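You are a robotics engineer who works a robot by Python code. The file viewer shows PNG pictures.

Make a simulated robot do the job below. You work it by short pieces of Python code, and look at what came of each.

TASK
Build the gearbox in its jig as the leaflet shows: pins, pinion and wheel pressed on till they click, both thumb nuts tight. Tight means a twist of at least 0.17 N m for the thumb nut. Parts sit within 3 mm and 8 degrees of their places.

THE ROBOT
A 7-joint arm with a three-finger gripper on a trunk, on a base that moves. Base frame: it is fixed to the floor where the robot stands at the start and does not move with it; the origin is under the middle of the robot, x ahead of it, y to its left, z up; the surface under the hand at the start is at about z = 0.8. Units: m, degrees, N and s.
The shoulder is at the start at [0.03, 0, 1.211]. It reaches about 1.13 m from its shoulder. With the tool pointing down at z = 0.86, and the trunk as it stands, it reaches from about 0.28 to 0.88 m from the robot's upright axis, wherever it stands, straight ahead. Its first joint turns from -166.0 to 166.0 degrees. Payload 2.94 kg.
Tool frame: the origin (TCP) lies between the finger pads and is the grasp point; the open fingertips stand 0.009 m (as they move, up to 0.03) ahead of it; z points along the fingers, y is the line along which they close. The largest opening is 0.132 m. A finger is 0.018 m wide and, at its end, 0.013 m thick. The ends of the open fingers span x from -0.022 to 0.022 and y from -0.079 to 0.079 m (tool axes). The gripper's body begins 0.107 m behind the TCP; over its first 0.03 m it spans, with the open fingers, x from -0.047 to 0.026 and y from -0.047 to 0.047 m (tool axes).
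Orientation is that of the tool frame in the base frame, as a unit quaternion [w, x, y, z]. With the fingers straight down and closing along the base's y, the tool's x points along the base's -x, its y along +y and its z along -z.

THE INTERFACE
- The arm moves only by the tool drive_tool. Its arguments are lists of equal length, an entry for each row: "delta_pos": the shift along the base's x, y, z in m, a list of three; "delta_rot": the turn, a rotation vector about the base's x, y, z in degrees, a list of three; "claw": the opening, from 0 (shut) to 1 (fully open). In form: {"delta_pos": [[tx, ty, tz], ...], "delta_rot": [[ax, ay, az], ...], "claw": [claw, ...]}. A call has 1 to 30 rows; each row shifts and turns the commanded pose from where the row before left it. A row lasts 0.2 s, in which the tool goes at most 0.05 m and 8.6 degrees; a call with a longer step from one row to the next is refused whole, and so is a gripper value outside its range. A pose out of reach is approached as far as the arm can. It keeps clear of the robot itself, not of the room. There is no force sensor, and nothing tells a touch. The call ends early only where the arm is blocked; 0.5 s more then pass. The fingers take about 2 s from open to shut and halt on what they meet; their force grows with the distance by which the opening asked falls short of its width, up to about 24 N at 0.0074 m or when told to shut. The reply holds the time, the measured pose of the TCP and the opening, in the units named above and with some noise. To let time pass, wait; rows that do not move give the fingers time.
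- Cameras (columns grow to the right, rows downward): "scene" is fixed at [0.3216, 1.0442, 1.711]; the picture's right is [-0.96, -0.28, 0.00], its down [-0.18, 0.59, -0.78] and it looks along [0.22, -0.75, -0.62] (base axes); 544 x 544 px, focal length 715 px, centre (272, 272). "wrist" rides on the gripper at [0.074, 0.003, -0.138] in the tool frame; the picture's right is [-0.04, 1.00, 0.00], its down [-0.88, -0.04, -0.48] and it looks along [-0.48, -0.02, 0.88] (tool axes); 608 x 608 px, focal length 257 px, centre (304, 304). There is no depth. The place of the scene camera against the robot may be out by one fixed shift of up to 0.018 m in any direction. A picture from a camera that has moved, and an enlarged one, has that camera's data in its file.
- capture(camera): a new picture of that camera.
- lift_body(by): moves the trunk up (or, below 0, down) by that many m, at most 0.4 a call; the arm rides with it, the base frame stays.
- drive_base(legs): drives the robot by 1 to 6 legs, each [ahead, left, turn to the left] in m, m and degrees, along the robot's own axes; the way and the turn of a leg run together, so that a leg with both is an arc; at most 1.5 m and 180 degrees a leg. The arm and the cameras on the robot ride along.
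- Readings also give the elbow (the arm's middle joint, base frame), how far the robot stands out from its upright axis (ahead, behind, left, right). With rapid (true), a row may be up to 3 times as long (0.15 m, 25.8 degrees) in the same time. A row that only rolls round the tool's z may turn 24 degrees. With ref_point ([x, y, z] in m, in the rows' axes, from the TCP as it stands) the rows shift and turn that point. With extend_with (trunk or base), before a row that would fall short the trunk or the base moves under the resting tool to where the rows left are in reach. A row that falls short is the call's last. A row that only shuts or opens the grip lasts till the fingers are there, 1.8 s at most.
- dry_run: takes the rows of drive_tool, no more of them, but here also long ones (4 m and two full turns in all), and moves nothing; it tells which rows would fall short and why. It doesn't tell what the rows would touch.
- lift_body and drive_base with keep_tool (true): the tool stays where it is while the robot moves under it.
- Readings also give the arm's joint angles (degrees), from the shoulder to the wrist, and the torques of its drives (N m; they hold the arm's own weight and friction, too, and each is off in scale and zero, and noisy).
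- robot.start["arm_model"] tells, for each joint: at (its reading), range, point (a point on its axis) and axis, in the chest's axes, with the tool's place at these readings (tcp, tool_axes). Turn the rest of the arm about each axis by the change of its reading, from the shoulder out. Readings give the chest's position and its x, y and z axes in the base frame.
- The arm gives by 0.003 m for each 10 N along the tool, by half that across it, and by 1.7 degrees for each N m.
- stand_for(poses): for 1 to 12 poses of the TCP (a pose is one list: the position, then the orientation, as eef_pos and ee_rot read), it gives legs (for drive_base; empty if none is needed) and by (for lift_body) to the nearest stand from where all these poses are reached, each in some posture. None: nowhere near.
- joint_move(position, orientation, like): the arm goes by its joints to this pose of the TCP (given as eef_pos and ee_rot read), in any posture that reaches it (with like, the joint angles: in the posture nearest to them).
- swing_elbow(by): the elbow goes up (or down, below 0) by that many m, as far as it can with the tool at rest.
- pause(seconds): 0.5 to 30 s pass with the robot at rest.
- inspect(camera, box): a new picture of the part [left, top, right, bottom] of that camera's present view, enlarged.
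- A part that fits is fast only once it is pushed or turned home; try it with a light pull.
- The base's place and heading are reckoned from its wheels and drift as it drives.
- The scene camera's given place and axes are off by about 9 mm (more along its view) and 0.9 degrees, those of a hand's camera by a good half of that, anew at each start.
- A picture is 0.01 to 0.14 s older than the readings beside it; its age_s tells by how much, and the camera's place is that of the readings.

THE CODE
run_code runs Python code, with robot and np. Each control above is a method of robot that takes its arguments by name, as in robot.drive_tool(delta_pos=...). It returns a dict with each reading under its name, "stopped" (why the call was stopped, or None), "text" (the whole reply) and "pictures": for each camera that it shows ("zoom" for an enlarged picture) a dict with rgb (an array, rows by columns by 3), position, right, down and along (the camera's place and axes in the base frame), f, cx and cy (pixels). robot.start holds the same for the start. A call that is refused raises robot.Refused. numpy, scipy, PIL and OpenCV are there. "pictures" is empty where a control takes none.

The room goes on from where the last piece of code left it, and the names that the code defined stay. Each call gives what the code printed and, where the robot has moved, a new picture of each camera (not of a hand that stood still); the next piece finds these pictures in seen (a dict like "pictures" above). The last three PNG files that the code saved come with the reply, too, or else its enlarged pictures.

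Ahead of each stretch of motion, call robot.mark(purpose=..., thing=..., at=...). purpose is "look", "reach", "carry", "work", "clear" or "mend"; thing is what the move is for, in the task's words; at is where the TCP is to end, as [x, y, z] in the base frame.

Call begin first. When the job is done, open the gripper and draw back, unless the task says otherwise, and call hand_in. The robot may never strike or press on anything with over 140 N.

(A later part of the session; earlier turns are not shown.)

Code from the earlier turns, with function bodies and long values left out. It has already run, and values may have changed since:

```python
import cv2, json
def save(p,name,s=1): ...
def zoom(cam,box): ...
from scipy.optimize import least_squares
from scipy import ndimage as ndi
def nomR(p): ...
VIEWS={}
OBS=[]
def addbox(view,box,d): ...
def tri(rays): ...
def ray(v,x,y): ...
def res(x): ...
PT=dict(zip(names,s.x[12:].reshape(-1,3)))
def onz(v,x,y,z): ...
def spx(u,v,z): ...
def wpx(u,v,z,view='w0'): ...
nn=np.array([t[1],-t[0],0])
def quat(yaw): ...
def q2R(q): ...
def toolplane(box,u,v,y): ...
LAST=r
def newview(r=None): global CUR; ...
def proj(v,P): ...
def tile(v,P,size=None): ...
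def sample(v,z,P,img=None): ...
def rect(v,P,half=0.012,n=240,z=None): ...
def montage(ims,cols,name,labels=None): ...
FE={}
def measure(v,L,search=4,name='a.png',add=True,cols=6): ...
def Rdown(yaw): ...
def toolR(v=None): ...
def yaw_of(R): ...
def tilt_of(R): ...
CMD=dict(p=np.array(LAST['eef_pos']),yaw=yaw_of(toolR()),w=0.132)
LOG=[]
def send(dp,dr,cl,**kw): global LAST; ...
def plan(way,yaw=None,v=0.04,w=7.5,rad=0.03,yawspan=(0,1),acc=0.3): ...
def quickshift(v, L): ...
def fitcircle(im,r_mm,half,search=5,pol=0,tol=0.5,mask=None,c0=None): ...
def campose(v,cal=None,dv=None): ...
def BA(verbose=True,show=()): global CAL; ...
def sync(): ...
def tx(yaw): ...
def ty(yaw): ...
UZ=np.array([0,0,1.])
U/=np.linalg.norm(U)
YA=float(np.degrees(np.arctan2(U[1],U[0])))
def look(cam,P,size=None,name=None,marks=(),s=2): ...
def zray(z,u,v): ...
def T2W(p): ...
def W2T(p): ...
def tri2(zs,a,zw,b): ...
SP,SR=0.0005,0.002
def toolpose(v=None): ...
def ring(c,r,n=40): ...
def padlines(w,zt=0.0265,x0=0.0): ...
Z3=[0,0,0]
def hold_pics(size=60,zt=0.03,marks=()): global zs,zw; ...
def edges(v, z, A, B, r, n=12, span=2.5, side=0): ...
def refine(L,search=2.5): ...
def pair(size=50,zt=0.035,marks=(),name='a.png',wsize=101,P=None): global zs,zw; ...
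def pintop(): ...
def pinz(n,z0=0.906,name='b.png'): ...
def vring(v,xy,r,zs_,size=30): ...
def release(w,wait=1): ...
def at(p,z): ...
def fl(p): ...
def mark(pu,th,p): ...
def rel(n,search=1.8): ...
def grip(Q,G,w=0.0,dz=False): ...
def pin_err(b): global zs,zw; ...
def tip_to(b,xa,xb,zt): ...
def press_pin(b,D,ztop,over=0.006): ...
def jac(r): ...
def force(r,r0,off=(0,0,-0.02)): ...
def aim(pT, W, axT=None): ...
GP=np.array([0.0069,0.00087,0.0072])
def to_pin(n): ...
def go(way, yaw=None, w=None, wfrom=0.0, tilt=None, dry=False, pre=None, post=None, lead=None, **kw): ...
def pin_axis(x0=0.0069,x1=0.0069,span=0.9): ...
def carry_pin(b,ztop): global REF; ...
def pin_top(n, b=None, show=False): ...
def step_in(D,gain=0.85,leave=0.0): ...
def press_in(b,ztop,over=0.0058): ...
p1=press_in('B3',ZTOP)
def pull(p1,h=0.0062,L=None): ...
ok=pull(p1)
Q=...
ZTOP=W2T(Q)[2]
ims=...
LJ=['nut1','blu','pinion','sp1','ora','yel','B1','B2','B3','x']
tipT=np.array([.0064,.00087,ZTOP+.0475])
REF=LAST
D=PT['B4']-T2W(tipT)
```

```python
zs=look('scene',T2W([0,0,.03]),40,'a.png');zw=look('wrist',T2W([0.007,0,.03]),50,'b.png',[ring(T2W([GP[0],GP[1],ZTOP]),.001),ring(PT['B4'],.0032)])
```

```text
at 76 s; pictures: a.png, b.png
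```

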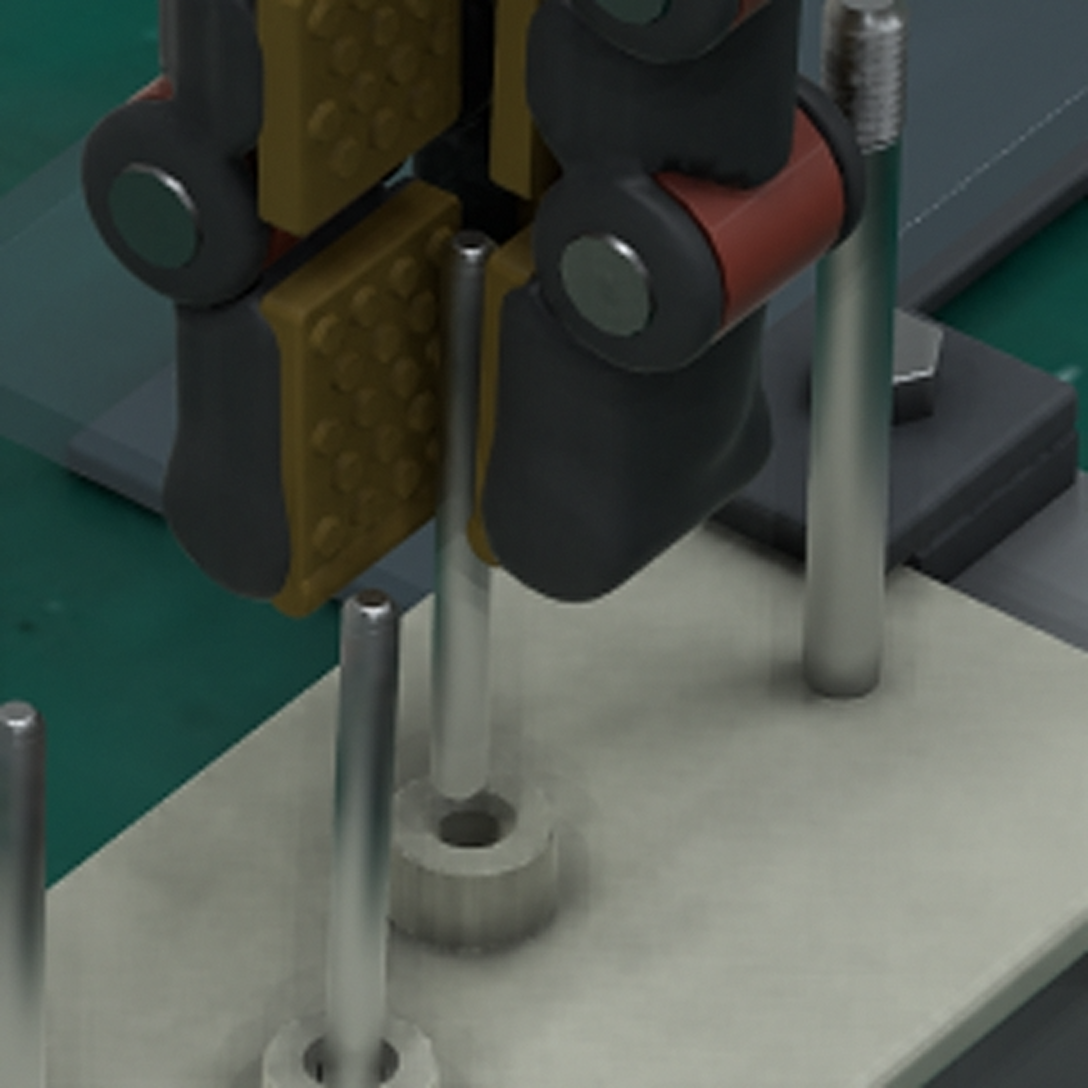

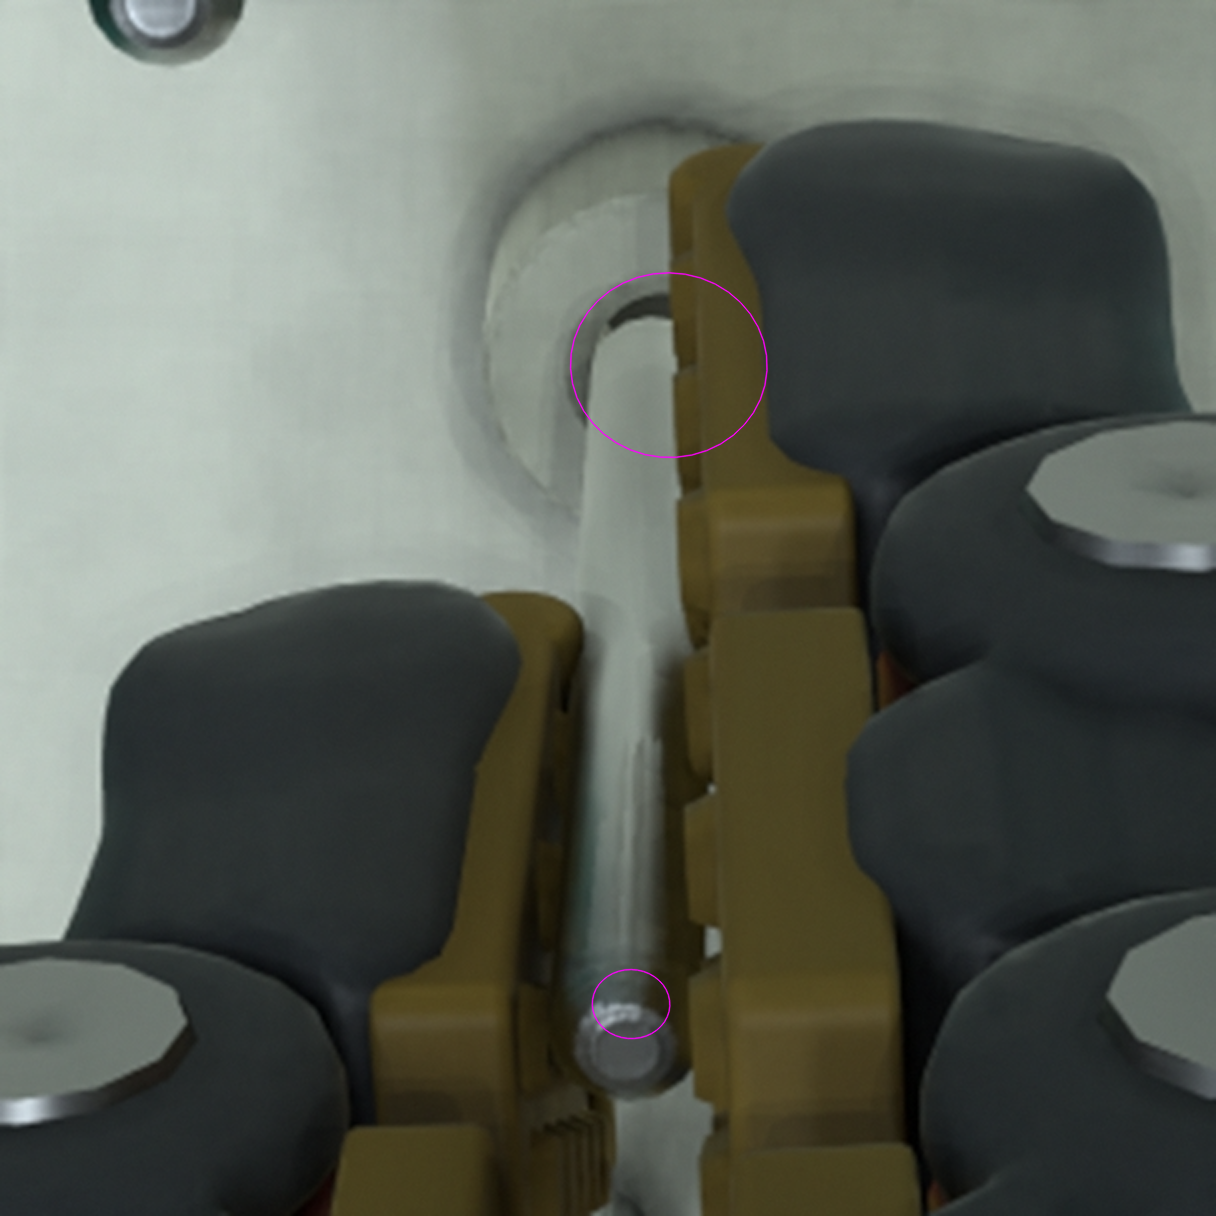

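```python
Pt,m=tri2(zs,(471,241),zw,(629,1055));print(W2T(Pt)*1e3,m)
Pb,m=tri2(zs,(460,783),zw,(650,368));print(W2T(Pb)*1e3,m,(PT['B4']-Pb)*1e3,np.linalg.norm(Pt-Pb))
```

```text
[7.424  0.9681 0.4719] 0.22
[ 7.7694  0.6943 46.8408] 0.01 [-0.272  -1.8646 -4.8135] 0.04637101107888203
at 76 s; pictures: none, as the robot has not moved
```

```python
for v in ['w38','w39','w40','w44','w45','w46']:
    r=[l[3] for l in LOG if l[0]==v][0];print(v,r['joint angles'],r['trunk travel left (down, up)'],r['chest position'])
ZTOP=0.0005;tipT=np.array([.0077,.00075,.048])
D=PT['B4']-T2W(tipT);print(D*1e3);step_in(D,0.8);refine(LJ[:-1]);REF=LAST;D=PT['B4']-T2W(tipT);print(D*1e3);pair(40,zt=.04)
```

```text
w38 [-14.5, 36.1, 30.5, 78.0, -0.4, 35.1, 127.5] [-0.275, 0.265] [0.1758, 0.0821, 1.2104]
w39 [-14.5, 36.2, 30.5, 77.9, -0.4, 35.1, 127.1] [-0.275, 0.265] [0.1755, 0.082, 1.2103]
w40 [7.3, 2.7, 41.7, 115.0, -0.1, 20.4, 105.1] [-0.275, 0.265] [0.1733, 0.08, 1.21]
w44 [-16.7, 38.2, 30.0, 74.4, -0.2, 37.1, 129.2] [-0.275, 0.265] [0.176, 0.0823, 1.211]
w45 [-16.5, 38.2, 30.0, 74.5, -0.3, 37.1, 129.1] [-0.275, 0.265] [0.1761, 0.0823, 1.2109]
w46 [11.2, 2.8, 42.5, 113.8, -0.4, 20.6, 101.5] [-0.275, 0.265] [0.1733, 0.0793, 1.2105]
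[-0.2994 -1.7749 -3.6546]
w48 t=76.7 pos [0.58   0.0053 0.9134] err [ 1.3  0.  -1.6] yaw -112.11 (+0.24) tilt [-0.05  0.06] w 4.0 tq [-1.54, -18.33, -18.23, -5.01, -0.1, -0.47, -0.16] 
 refined n=7 res 1.62 [0.579  0.0053 0.9143] -cmd [ 0.34  0.06 -0.7 ] yaw -112.14 [-0.15 -0.01]
[ 0.0697 -0.0606 -0.2092]
at 77 s; pictures: scene, wrist, a.png
```

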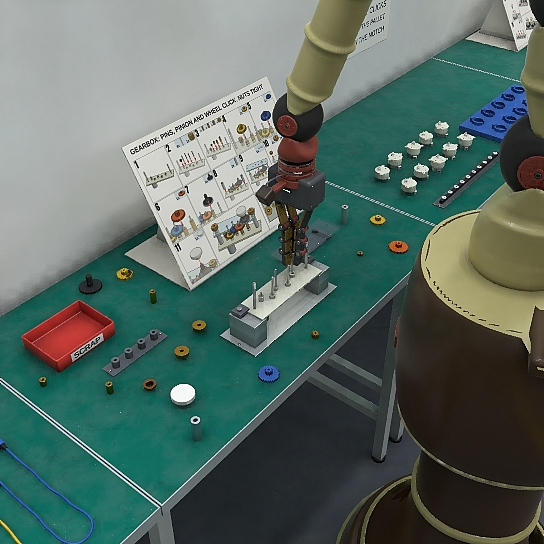

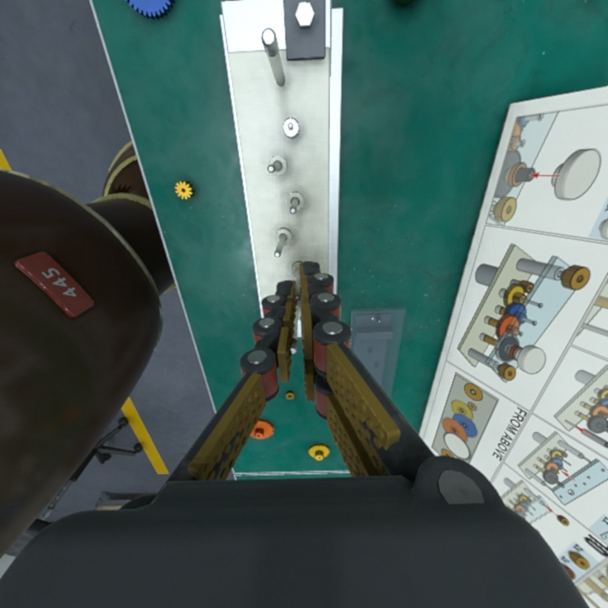

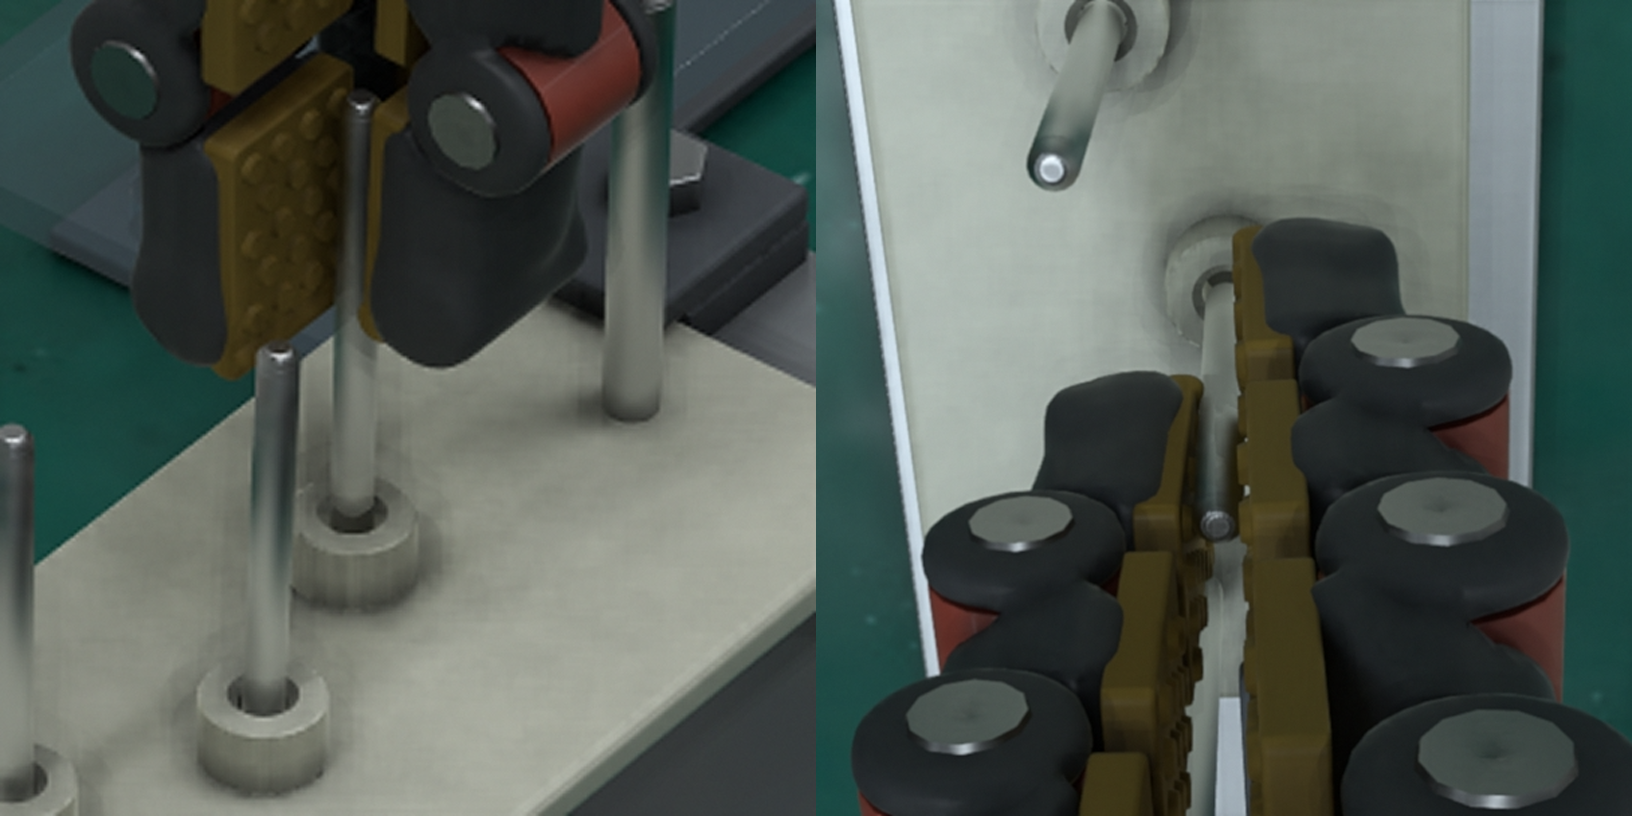

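```python
p1=press_in('B4',ZTOP);pinz('B4',0.9061,'a.png')
if abs(p1[2]-0.9066)<0.002: print(pull(p1));pinz('B4',0.9061)
```

```text
w49 t=78.2 pos [0.5809 0.0047 0.9059] err [ 2.6 -0.6  4.4] yaw -112.08 (+0.27) tilt [-0.03 -0.06] w 4.0 tq [-1.23, -13.0, -14.43, -4.85, 0.09, -1.12, -0.16] 
 refined n=7 res 1.60 [0.5792 0.0055 0.9056] -cmd [0.92 0.19 4.11] yaw -112.08 [-0.09 -0.09]
[-2.8  0.2 14.3] vs seat -0.98
w50 t=78.8 pos [0.5809 0.0048 0.9058] err [ 2.6 -0.5 -1.9] yaw -112.12 (+0.23) tilt [-0.13 -0.06] w 4.0 tq [-1.01, -19.03, -18.61, -4.66, -0.2, -0.12, -0.14] 
 refined n=7 res 1.18 [0.5792 0.0056 0.9056] -cmd [ 0.88  0.29 -2.15] yaw -112.13 [-0.17 -0.1 ]
[ 1.5  1.  -2.8] rise -0.06
True
at 79 s; pictures: scene, wrist, a.png, b.png
```

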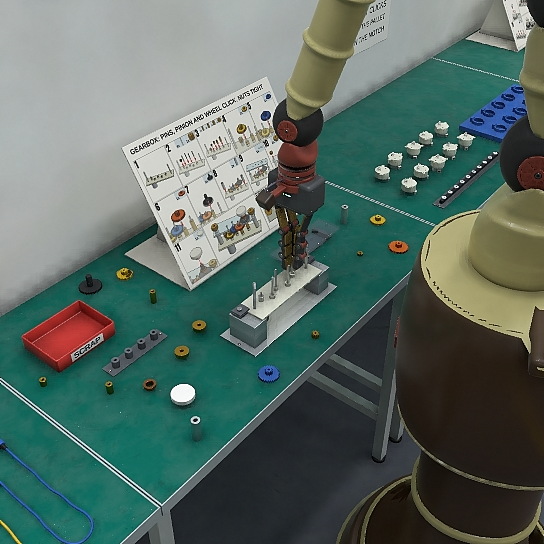

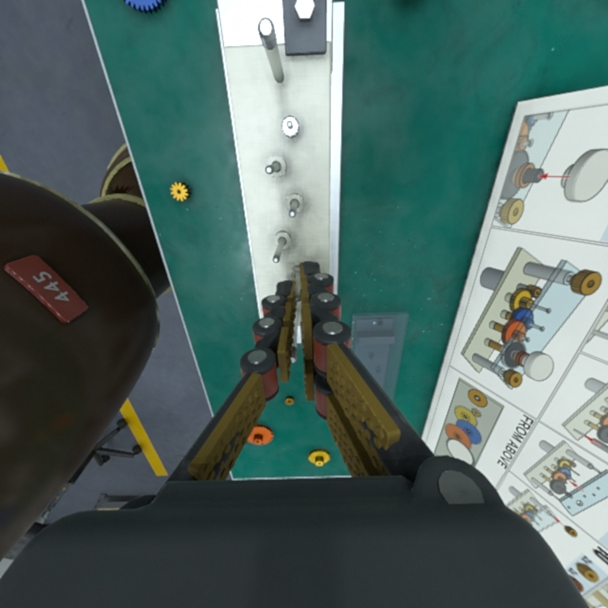

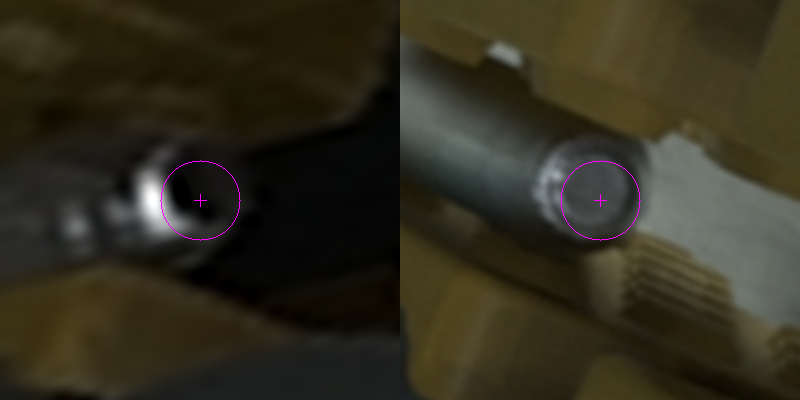

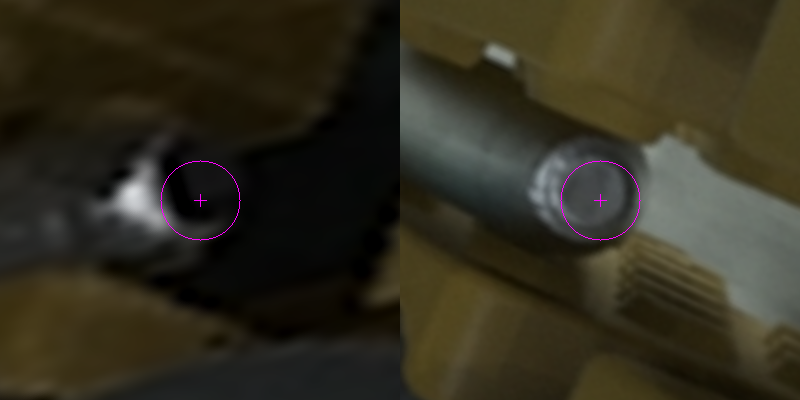

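```python
ims=[];cen={'w1':(148,321),'w2':(224,300),'w4':(259,299),'w33':(263,299),'w5':(270,299),'w14':(273,299)}
for v,(u,w_) in cen.items(): ims.append(cv2.resize(VIEWS[v]['rgb'][w_-30:w_+20,u-20:u+30],(400,400),interpolation=cv2.INTER_CUBIC))
montage(ims,3,'a.png',list(cen))
ZT=0.8013
SPK=[]
for t in range(170,500,80):
    for l in range(0,460,80):
        z=zoom('scene',[l,t,l+90,t+90]);F=z['rgb'].astype('f4');g=F.sum(2)/3
        dog=cv2.GaussianBlur(g,(0,0),1.2)-cv2.GaussianBlur(g,(0,0),4)
        green=((F[...,1]>F[...,0]*1.35)&(F[...,1]>55)&(F[...,2]>F[...,0]*1.15)).astype('f4');gm=cv2.blur(green,(25,25))
        mx=(dog==ndi.maximum_filter(dog,25))&(dog>9)&(gm>0.93);mx[:14]=mx[-14:]=0;mx[:,:14]=mx[:,-14:]=0
        for y,x in zip(*np.nonzero(mx)):
            w_=np.maximum(dog[y-4:y+5,x-4:x+5]-dog[y,x]*.35,0);yy,xx=np.mgrid[-4:5,-4:5]
            a=(x+.5+(w_*xx).sum()/w_.sum()-z['cx'])/z['f'];b=(y+.5+(w_*yy).sum()/w_.sum()-z['cy'])/z['f']
            P=onz('S',a,b,ZT)
            if 0.42<P@nn<0.93 and -0.42<P@(-U)<0.72 and all(np.linalg.norm(P-s[0])>0.004 for s in SPK): SPK.append((P,a,b,float(dog[y,x])))
print(len(SPK))
im=cv2.resize(robot.capture(camera='scene')['pictures']['scene']['rgb'],None,fx=2,fy=2)
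for P,a,b,s in SPK: cv2.circle(im,(int((a*715+272)*2),int((b*715+272)*2)),5,(255,0,255),1)
save(im,'b.png')
```

```text
Traceback (most recent call last):
  File "code72", line 9, in <module>
    z=zoom('scene',[l,t,l+90,t+90]);F=z['rgb'].astype('f4');g=F.sum(2)/3
  File "code2", line 3, in zoom
    return robot.inspect(camera=cam,box=[int(b) for b in box])['pictures']['zoom']
           ~~~~~~~~~~~~~^^^^^^^^^^^^^^^^^^^^^^^^^^^^^^^^^^^^^^
Refused: 580 is not a number from 0 to 544
at 79 s; pictures: a.png
```

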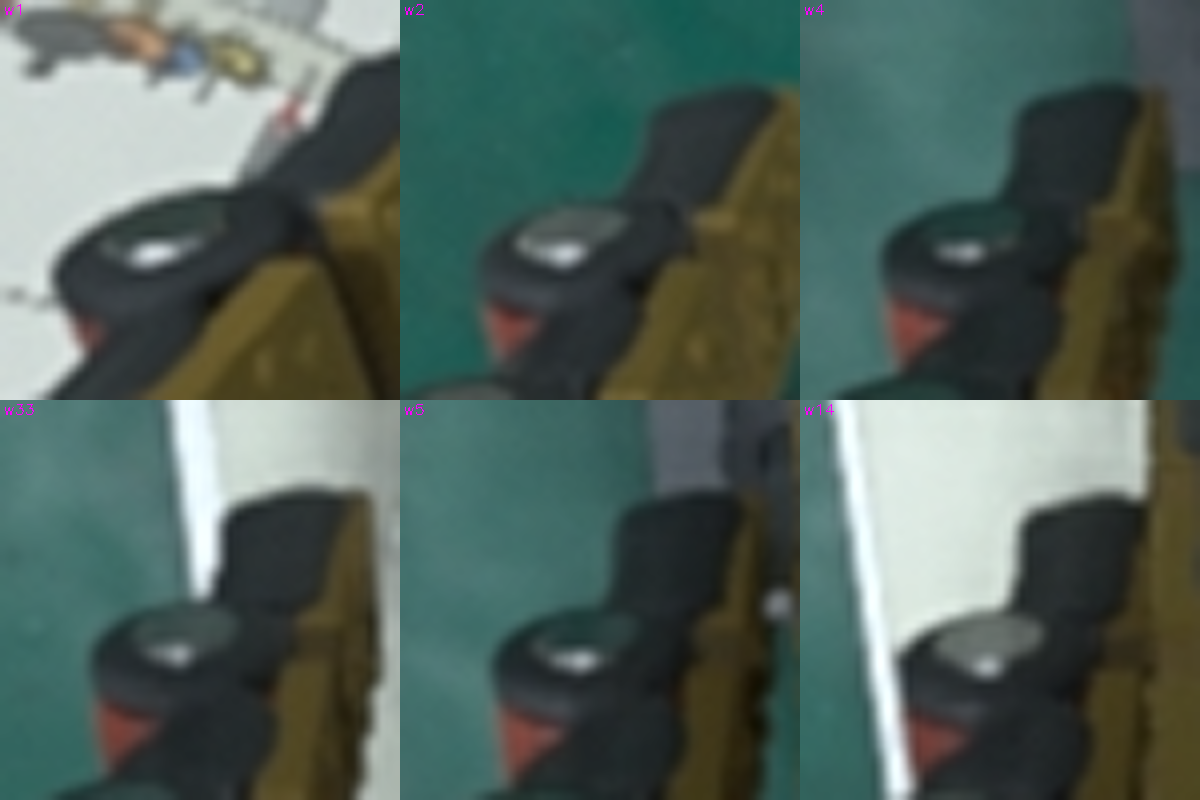

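```python
cp={'w1':(165,228),'w2':(170,229),'w4':(172,228),'w33':(183,232),'w5':(185,236),'w14':(190,237)}
for v,(u,w_) in cp.items():
    a=(cen[v][0]-20+u/8-304)/257;b=(cen[v][1]-30+w_/8-304)/257
    p,d=ray(v,a,b);c,R=toolpose(v);p=R.T@(p-c);d=R.T@d;print(v,VIEWS[v]['w'],((p+d*(0.011-p[0])/d[0])*1e3).round(1))
print(len(SPK))
im=cv2.resize(robot.capture(camera='scene')['pictures']['scene']['rgb'],None,fx=2,fy=2)
for P,a,b,s in SPK: cv2.circle(im,(int((a*715+272)*2),int((b*715+272)*2)),5,(255,0,255),1)
save(im,'b.png')
def speck(P,search=2.0):
    z=tile(CUR,P)
    if z is None: return None
    h=(search+2.5)/1000;n=int(h*2e4)//2*2;im=rect(CUR,P,h,n,z);F=im.astype('f4');g=F.sum(2)/3
    if ((F[...,1]>F[...,0]*1.12)&(F[...,2]>F[...,0]*1.05)&(F[...,1]>55)&(F[...,1]>F[...,2]*.98)).mean()<0.93: return None
    dog=cv2.GaussianBlur(g,(0,0),3)-cv2.GaussianBlur(g,(0,0),10);m=22;sub=dog[m:-m,m:-m];y,x=np.unravel_index(sub.argmax(),sub.shape);y+=m;x+=m
    if dog[y,x]<5: return None
    w_=np.maximum(dog[y-10:y+11,x-10:x+11]-dog[y,x]*.35,0);yy,xx=np.mgrid[-10:11,-10:11]
    k=2*h/n;return P+np.array([-(y+.5+(w_*yy).sum()/w_.sum()-n/2)*k,-(x+.5+(w_*xx).sum()/w_.sum()-n/2)*k,0])
out=[]
for i,(P,a,b,s) in enumerate(SPK):
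    p,R=campose(CUR)
    if (P-p)@R[:,2]<0.05: continue
    Q=speck(P)
    if Q is not None: out.append((i,((Q-P)*1e3)[:2].round(2)))
print(out)
```

```text
w1 0.1317 [ 11.  -78.1 -23. ]
w2 0.0604 [ 11.  -42.6  -1.8]
w4 0.0183 [ 11.  -21.3  -2.2]
w33 0.0117 [ 11.  -17.9  -3.2]
w5 0.004 [ 11.  -13.5  -4.2]
w14 0.0 [ 11.  -11.3  -4.6]
85
[(1, array([ 0.01, -0.23])), (2, array([ 0.04, -0.21])), (6, array([ 0.02, -0.13])), (15, array([ 0.15, -0.03])), (18, array([0.3 , 0.11])), (19, array([ 0.29, -0.01])), (36, array([-0.09, -0.05])), (37, array([-0.07, -0.02])), (40, array([ 0.48, -0.35])), (41, array([-0.02, -0.1 ])), (42, array([-0.01, -0.06])), (43, array([ 0.03, -0.04])), (44, array([ 0.06, -0.11])), (45, array([ 0.06, -0.07])), (53, array([ 0.03, -0.05])), (54, array([ 0.02, -0.14])), (55, array([ 0.03, -0.1 ])), (56, array([ 0.08, -0.08]))]
at 79 s; pictures: b.png
```

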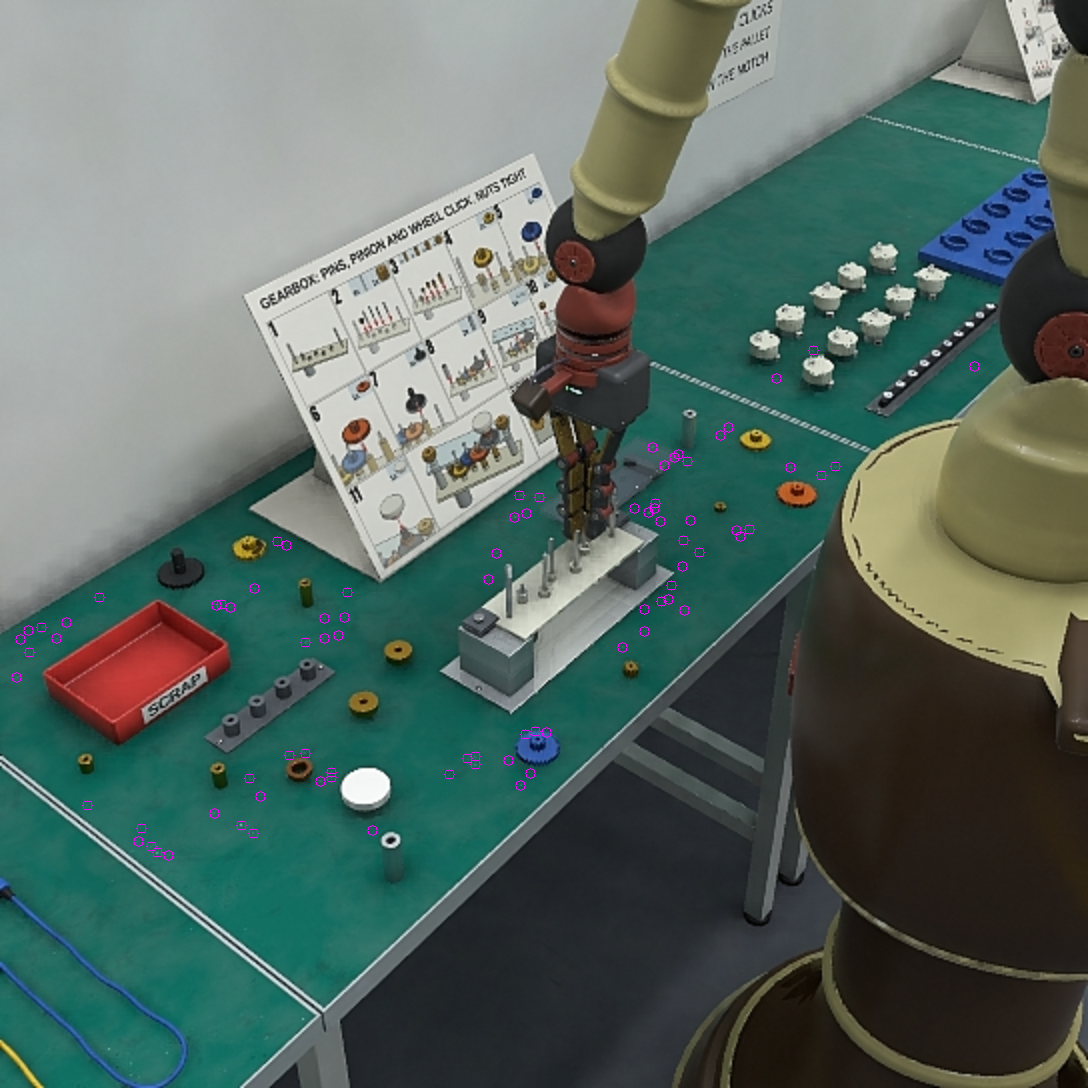

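```python
import io,contextlib
for i,(P,a,b,s) in enumerate(SPK): PT['k%d'%i]=P
BADK={0,3,4,7,8,9,40}
def tipz(w): return (27.45-(58-np.sqrt(58**2-(w*500-20.5)**2)))/1000
ALIVE=['nut1','nut2','blu','pinion','sp1','sp2','sp3','sp4','ora','yel','bad','bush','wheel','sl1','sl2']
def visible(P):
    p,R=campose(CUR);q=(P-p)@R
    if q[2]<0.04: return False
    u,v=q[:2]/q[2]*257+304;return 8<u<600 and 8<v<470
def refine(L=None,search=2.5,quiet=False):
    OBS[:]=[o for o in OBS if o[0]!=CUR];p0=campose(CUR)[0]
    L=[n for n in ALIVE if visible(PT[n]) and np.linalg.norm(PT[n]-p0)<0.42]
    with contextlib.redirect_stdout(io.StringIO()): measure(CUR,L,search,None)
    ks=sorted([i for i in range(len(SPK)) if i not in BADK and visible(PT['k%d'%i])],key=lambda i:np.linalg.norm(PT['k%d'%i]-p0)-SPK[i][3]*0.003)[:22]
    for i in ks:
        Q=speck(PT['k%d'%i])
        if Q is not None: OBS.append((CUR,'k%d'%i,*proj(CUR,Q),np.hypot(0.00015/np.linalg.norm(Q-p0),0.3/1540)))
    ob=[o for o in OBS if o[0]==CUR]
    if ob:
        X=np.array([PT[o[1]] for o in ob]);xy=np.array([o[2:4] for o in ob]);sg=np.array([o[4] for o in ob])[:,None]
        def f(d):
            p,R=campose(CUR,dv=d);q=(X-p)@R
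            return np.r_[((q[:,:2]/q[:,2:]-xy)/sg*2).ravel(),d[:3]/SP/2,d[3:]/SR/2]
        s=least_squares(f,np.zeros(6),loss='soft_l1',x_scale=1e-3);s=least_squares(f,s.x,loss='cauchy',x_scale=1e-3);VIEWS[CUR]['d']=s.x
        e=np.hypot(*s.fun[:2*len(ob)].reshape(-1,2).T)
    p,R=toolpose();print(' refined %d/%d'%((e<2).sum(),len(ob)) if ob else ' no landmarks',p,'-cmd',((p-CMD['p'])*1e3).round(2),'yaw %.2f'%yaw_of(R),tilt_of(R)[:2].round(2))
    return p
def plan(way,yaw=None,v=0.045,w=8.2,rad=0.03,yawspan=(0,1),up=(.15,.45,.8),down=(.05,.16,.38,.7)):
    P=[CMD['p']]+[np.array(a,float) for a in way];pts=[P[0]]
    for i in range(1,len(P)-1):
        a,b,c=P[i-1],P[i],P[i+1];la,lc=np.linalg.norm(a-b),np.linalg.norm(c-b)
        ra=min(rad,la*.5);rc=min(rad,lc*.5);A=b+(a-b)/max(la,1e-9)*ra;C=b+(c-b)/max(lc,1e-9)*rc
        pts+=[(1-t)**2*A+2*t*(1-t)*b+t*t*C for t in np.linspace(0,1,16)]
    pts.append(P[-1]);pts=np.array(pts);s=np.r_[0,np.cumsum(np.linalg.norm(np.diff(pts,axis=0),axis=1))];Ls=s[-1]
    g=np.linspace(0,1,600);D=np.stack([np.interp(g*Ls,s,pts[:,k]) for k in range(3)],1)
    dyaw=0 if yaw is None else yaw-CMD['yaw'];Y=dyaw*np.clip((g-yawspan[0])/(yawspan[1]-yawspan[0]),0,1)
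    T_=np.gradient(D,axis=0);T_/=np.linalg.norm(T_,axis=1,keepdims=True)+1e-12;kap=ndi.gaussian_filter1d(np.linalg.norm(np.gradient(T_,axis=0),axis=1),max(1,min(60,0.012/max(Ls,1e-6)*600)))/(Ls/600+1e-9)
    vl=np.minimum(v,np.sqrt(0.016/(kap+1e-6)))[1:]
    tt=np.r_[0,np.cumsum(np.maximum(np.linalg.norm(np.diff(D,axis=0),axis=1)/vl,np.abs(np.diff(Y))/w)+1e-9)];T=tt[-1]
    n=1
    while True:
        sp=np.array([min(up[i] if i<len(up) else 1,down[n-1-i] if n-1-i<len(down) else 1) for i in range(n)])
        if sp.sum()>=T: break
        n+=1
    k=np.r_[0,np.cumsum(sp)]/sp.sum()*T
    Q=np.stack([np.interp(k,tt,D[:,j]) for j in range(3)],1);y=np.interp(k,tt,Y)
    dr=np.zeros((n,3));dr[:,2]=np.diff(y)
    return np.diff(Q,axis=0),dr,np.interp(k,tt,g)[1:]
refine()
CMD['p']=CMD['p']+[0.0004,0,-0.0008]
GC=np.array([0.0003,0.0015,0])
t=at(PT['pinion']-Rdown(YA)@GC,0.8315);print(PT['pinion'],PT['M'])
mark('reach','pinion',at(t,0.83))
go([at(CMD['p'],0.962),at(t,0.955),t],pre=0.012,w=0.026,wfrom=.25,rad=0.025,yaw=YA)
refine();Q=rel('pinion',2.5);print(W2T(Q)*1e3);pair(zt=.022,marks=[Q])
ims=[]
for n in ['T1','T2','T3','T4']: ims.append(rect('S',PT[n],.005,300))
montage(ims,4,'b.png')
```

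```text
refined 14/16 [0.5793 0.0056 0.9057] -cmd [ 1.05  0.28 -2.02] yaw -112.15 [-0.12 -0.04]
[0.5137 0.1016 0.8112] [0.6178 0.0966 0.8786]
w51 t=82.5 pos [0.5124 0.102  0.8328] err [0.2 0.1 1.3] yaw -112.08 (+0.27) tilt [-0.11  0.17] w 25.9 tq [-1.36, -17.3, -16.46, -1.43, -0.13, -0.37, -0.09] 
 refined 6/7 [0.5119 0.1019 0.8321] -cmd [-0.24  0.04  0.62] yaw -112.08 [-0.13  0.11]
[ 0.4095  1.7561 20.8798]
at 82 s; pictures: scene, wrist, a.png, b.png
```

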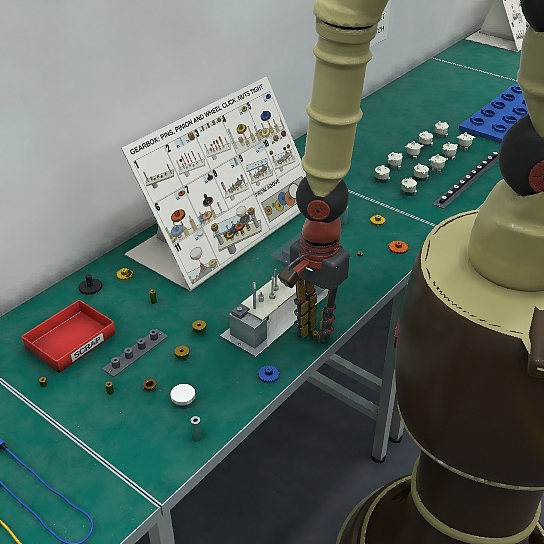

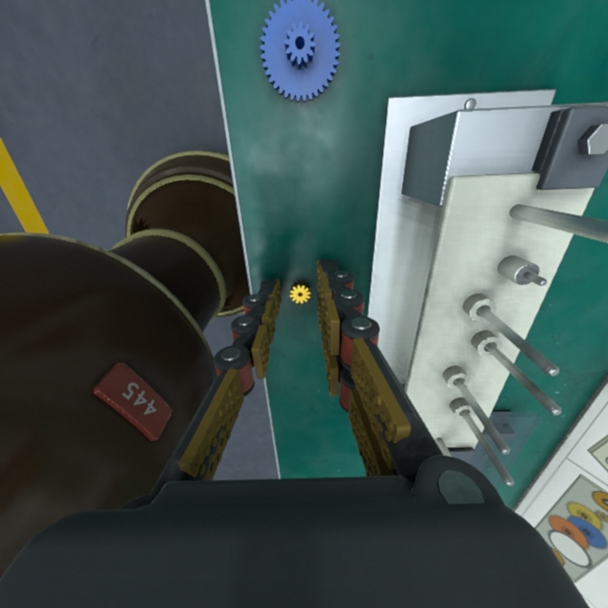

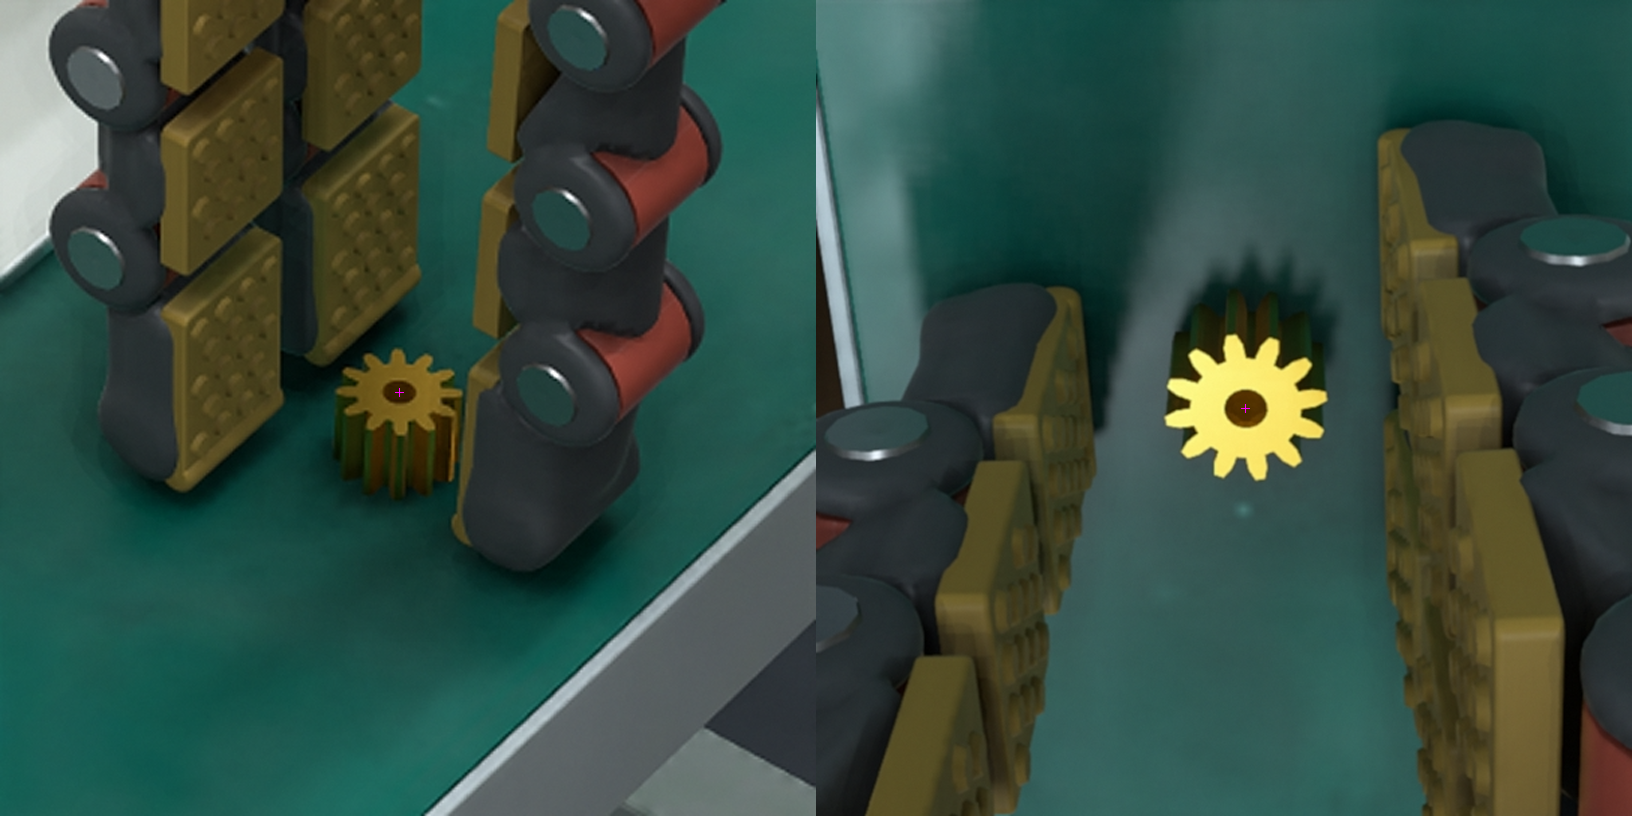

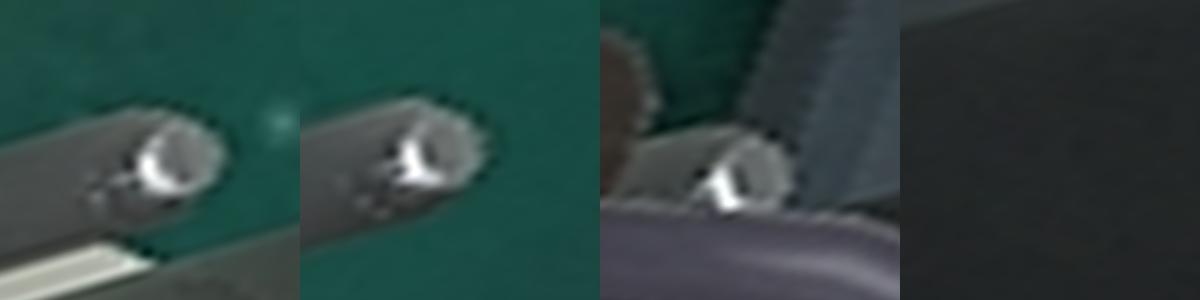

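```python
L=['T1','T2','T3','T4','M']
montage([rect(CUR,PT[n],.005,240) for n in L]+[rect('S',PT[n],.005,240) for n in L],5,'b.png',L*2)
zw=look('wrist',PT['M']-.006*UZ,60,'a.png',[ring(at(PT['M'],z),r) for z,r in[(.8786,.0008),(.8705,.005),(.8596,.005)]])
zs=look('scene',PT['M']-.006*UZ,24,'c.png',[ring(at(PT['M'],z),r) for z,r in[(.8786,.0008),(.8705,.005),(.8596,.005)]])
```

```text
at 82 s; pictures: b.png, a.png, c.png
```

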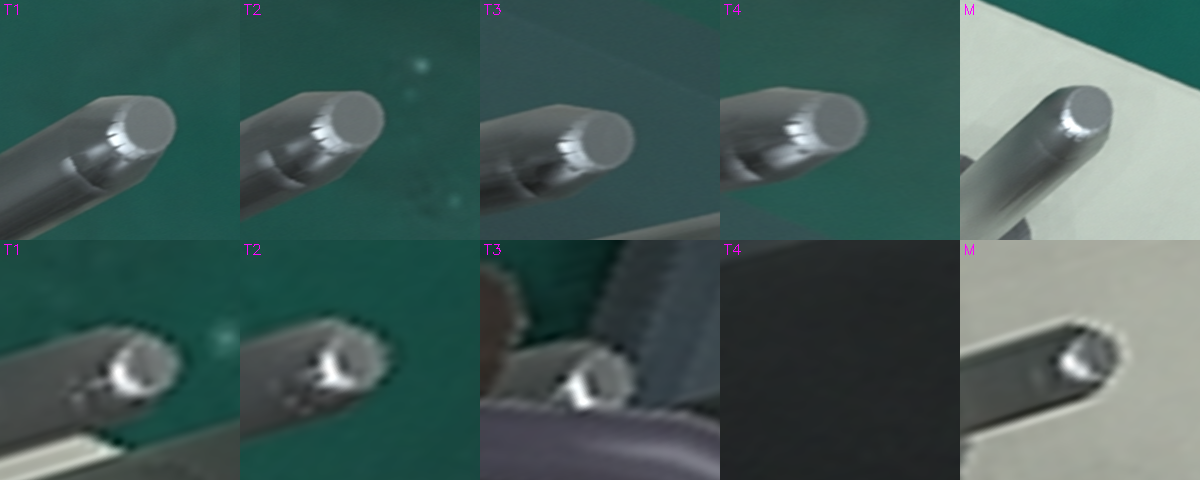

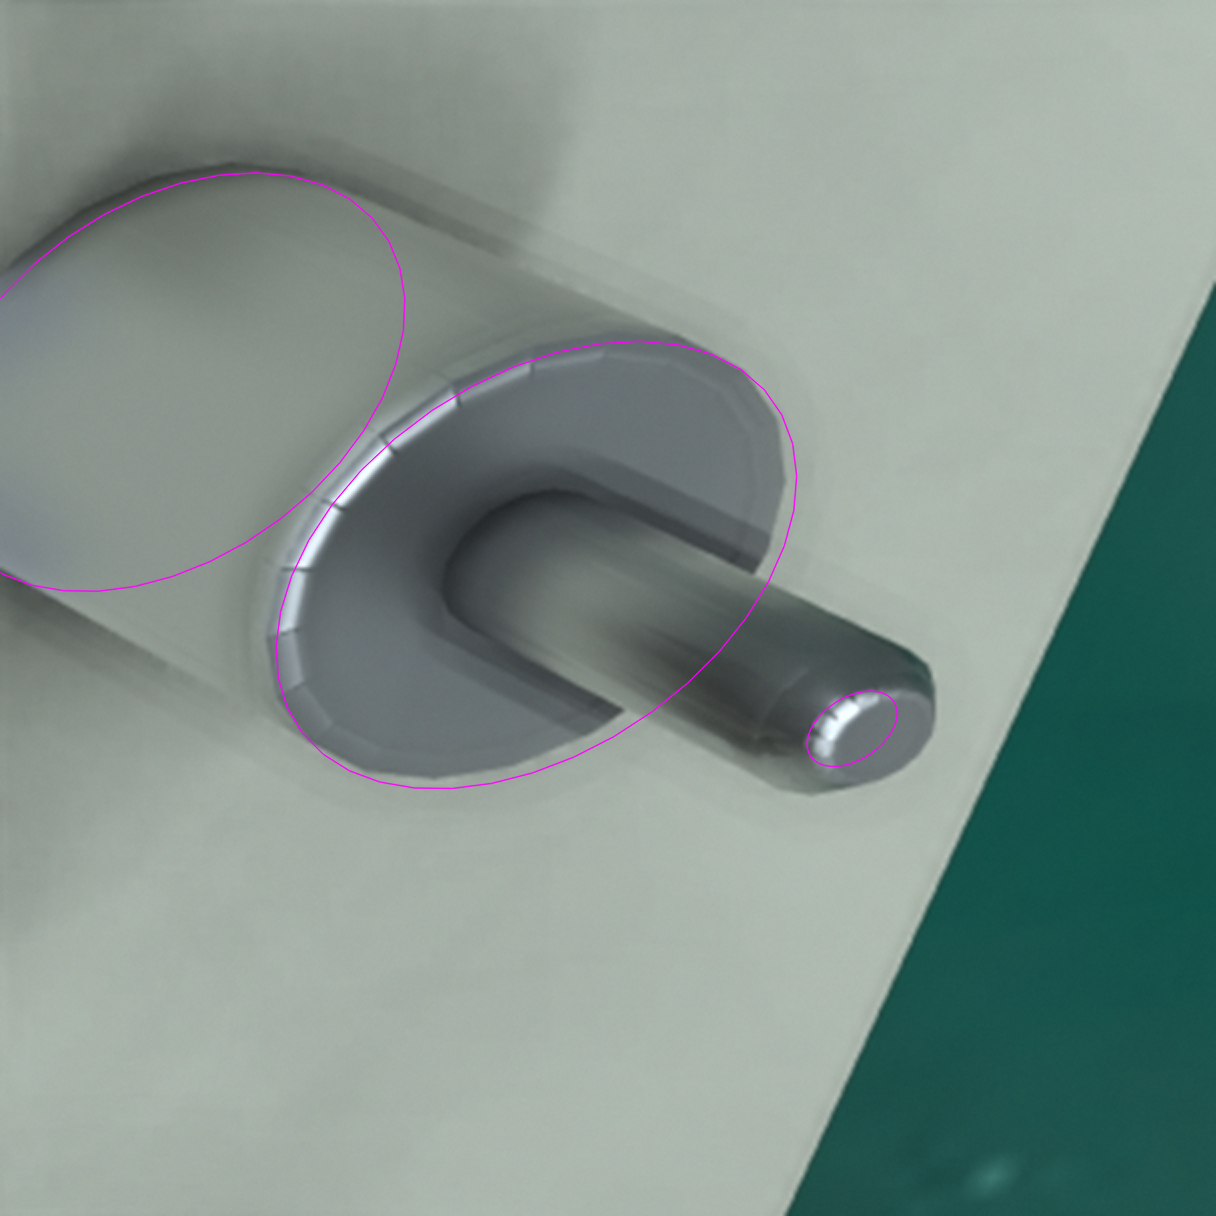

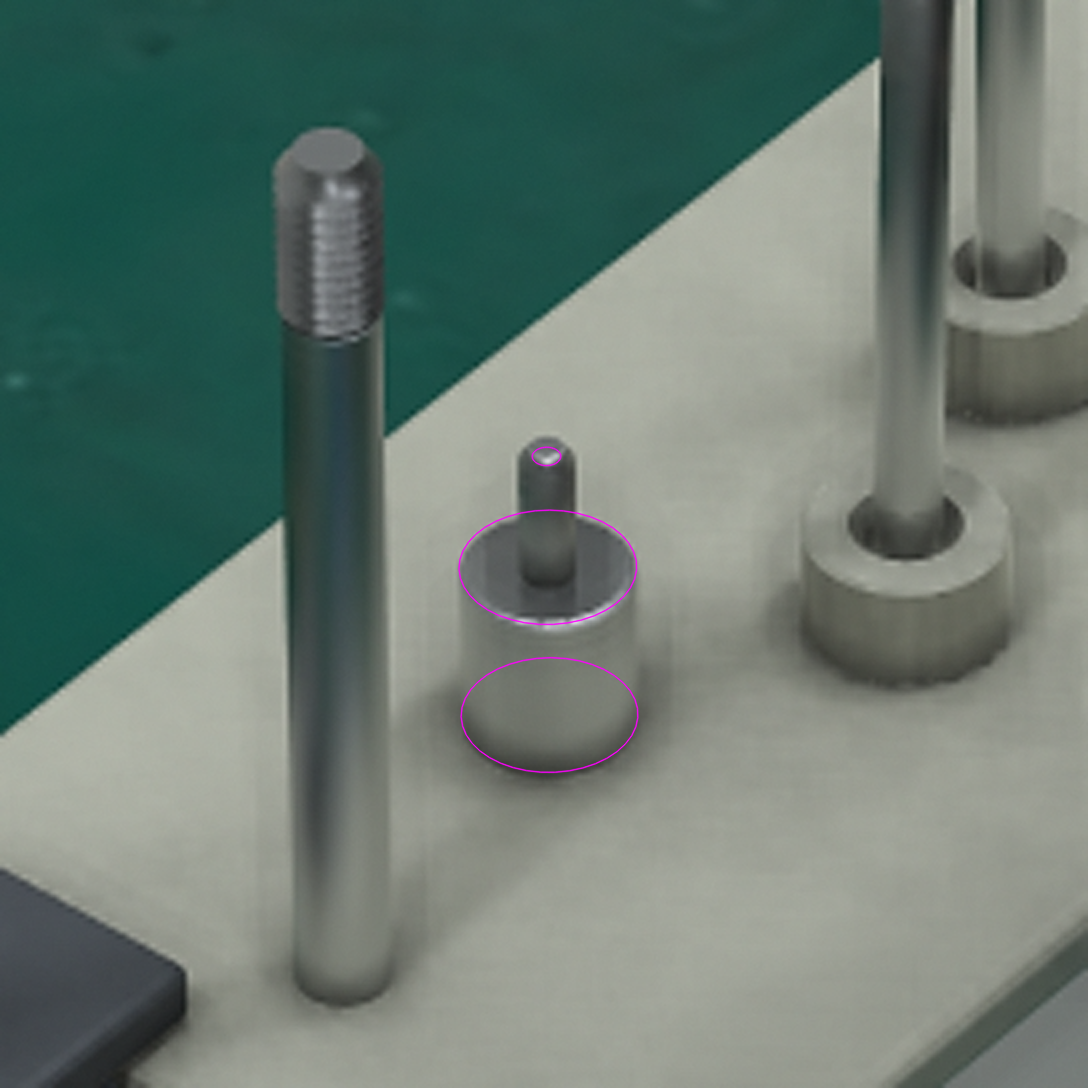

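```python
for n,d in dict(T1=(-.15,-1.2),T2=(0,.1),T3=(-.8,-.25),T4=(-.1,.05)).items(): PT[n]=at(PT['B'+n[1]],0.9061)+np.r_[d,0]/1000
PT['M'][2]=0.8792
ALIVE.remove('pinion')
grip(Q,np.array([0.0003,0.0015,0.0186]),dz=True);refine()
def held(n,G,search=2.0):
    # centre of the held part's top circle in the tool frame, taken at the height G[2]
    P=T2W(G);r,pol=FE[n];h=(r+search+2)/1000;N=int(h*2e4)//2*2;im=rect(CUR,P,h,N);f=fitcircle(im,r,h,search,pol)
    g=W2T(P+[f['dx'],f['dy'],0]);print(n,'in tool',(g*1e3).round(2),'r %.2f f %.2f'%(f['r'],f['frac']));return g
G=held('pinion',W2T(Q));pair(zt=.022,marks=[ring(T2W(G),.0018)])
```

```text
corr [ 0.2739 -0.0001 -2.2804]
w52 t=83.7 pos [0.5138 0.1011 0.8296] err [ 1.4 -0.8  0.4] yaw -112.08 (+0.27) tilt [-0.13  0.15] w 8.4 tq [-1.31, -17.14, -16.3, -1.38, -0.06, -0.28, -0.13] 
 refined 2/2 [0.513  0.1016 0.8303] -cmd [ 0.6  -0.32  1.1 ] yaw -112.03 [-0.05  0.24]
pinion in tool [ 0.32  1.88 19.08] r 1.83 f 1.00
at 84 s; pictures: scene, wrist, a.png
```

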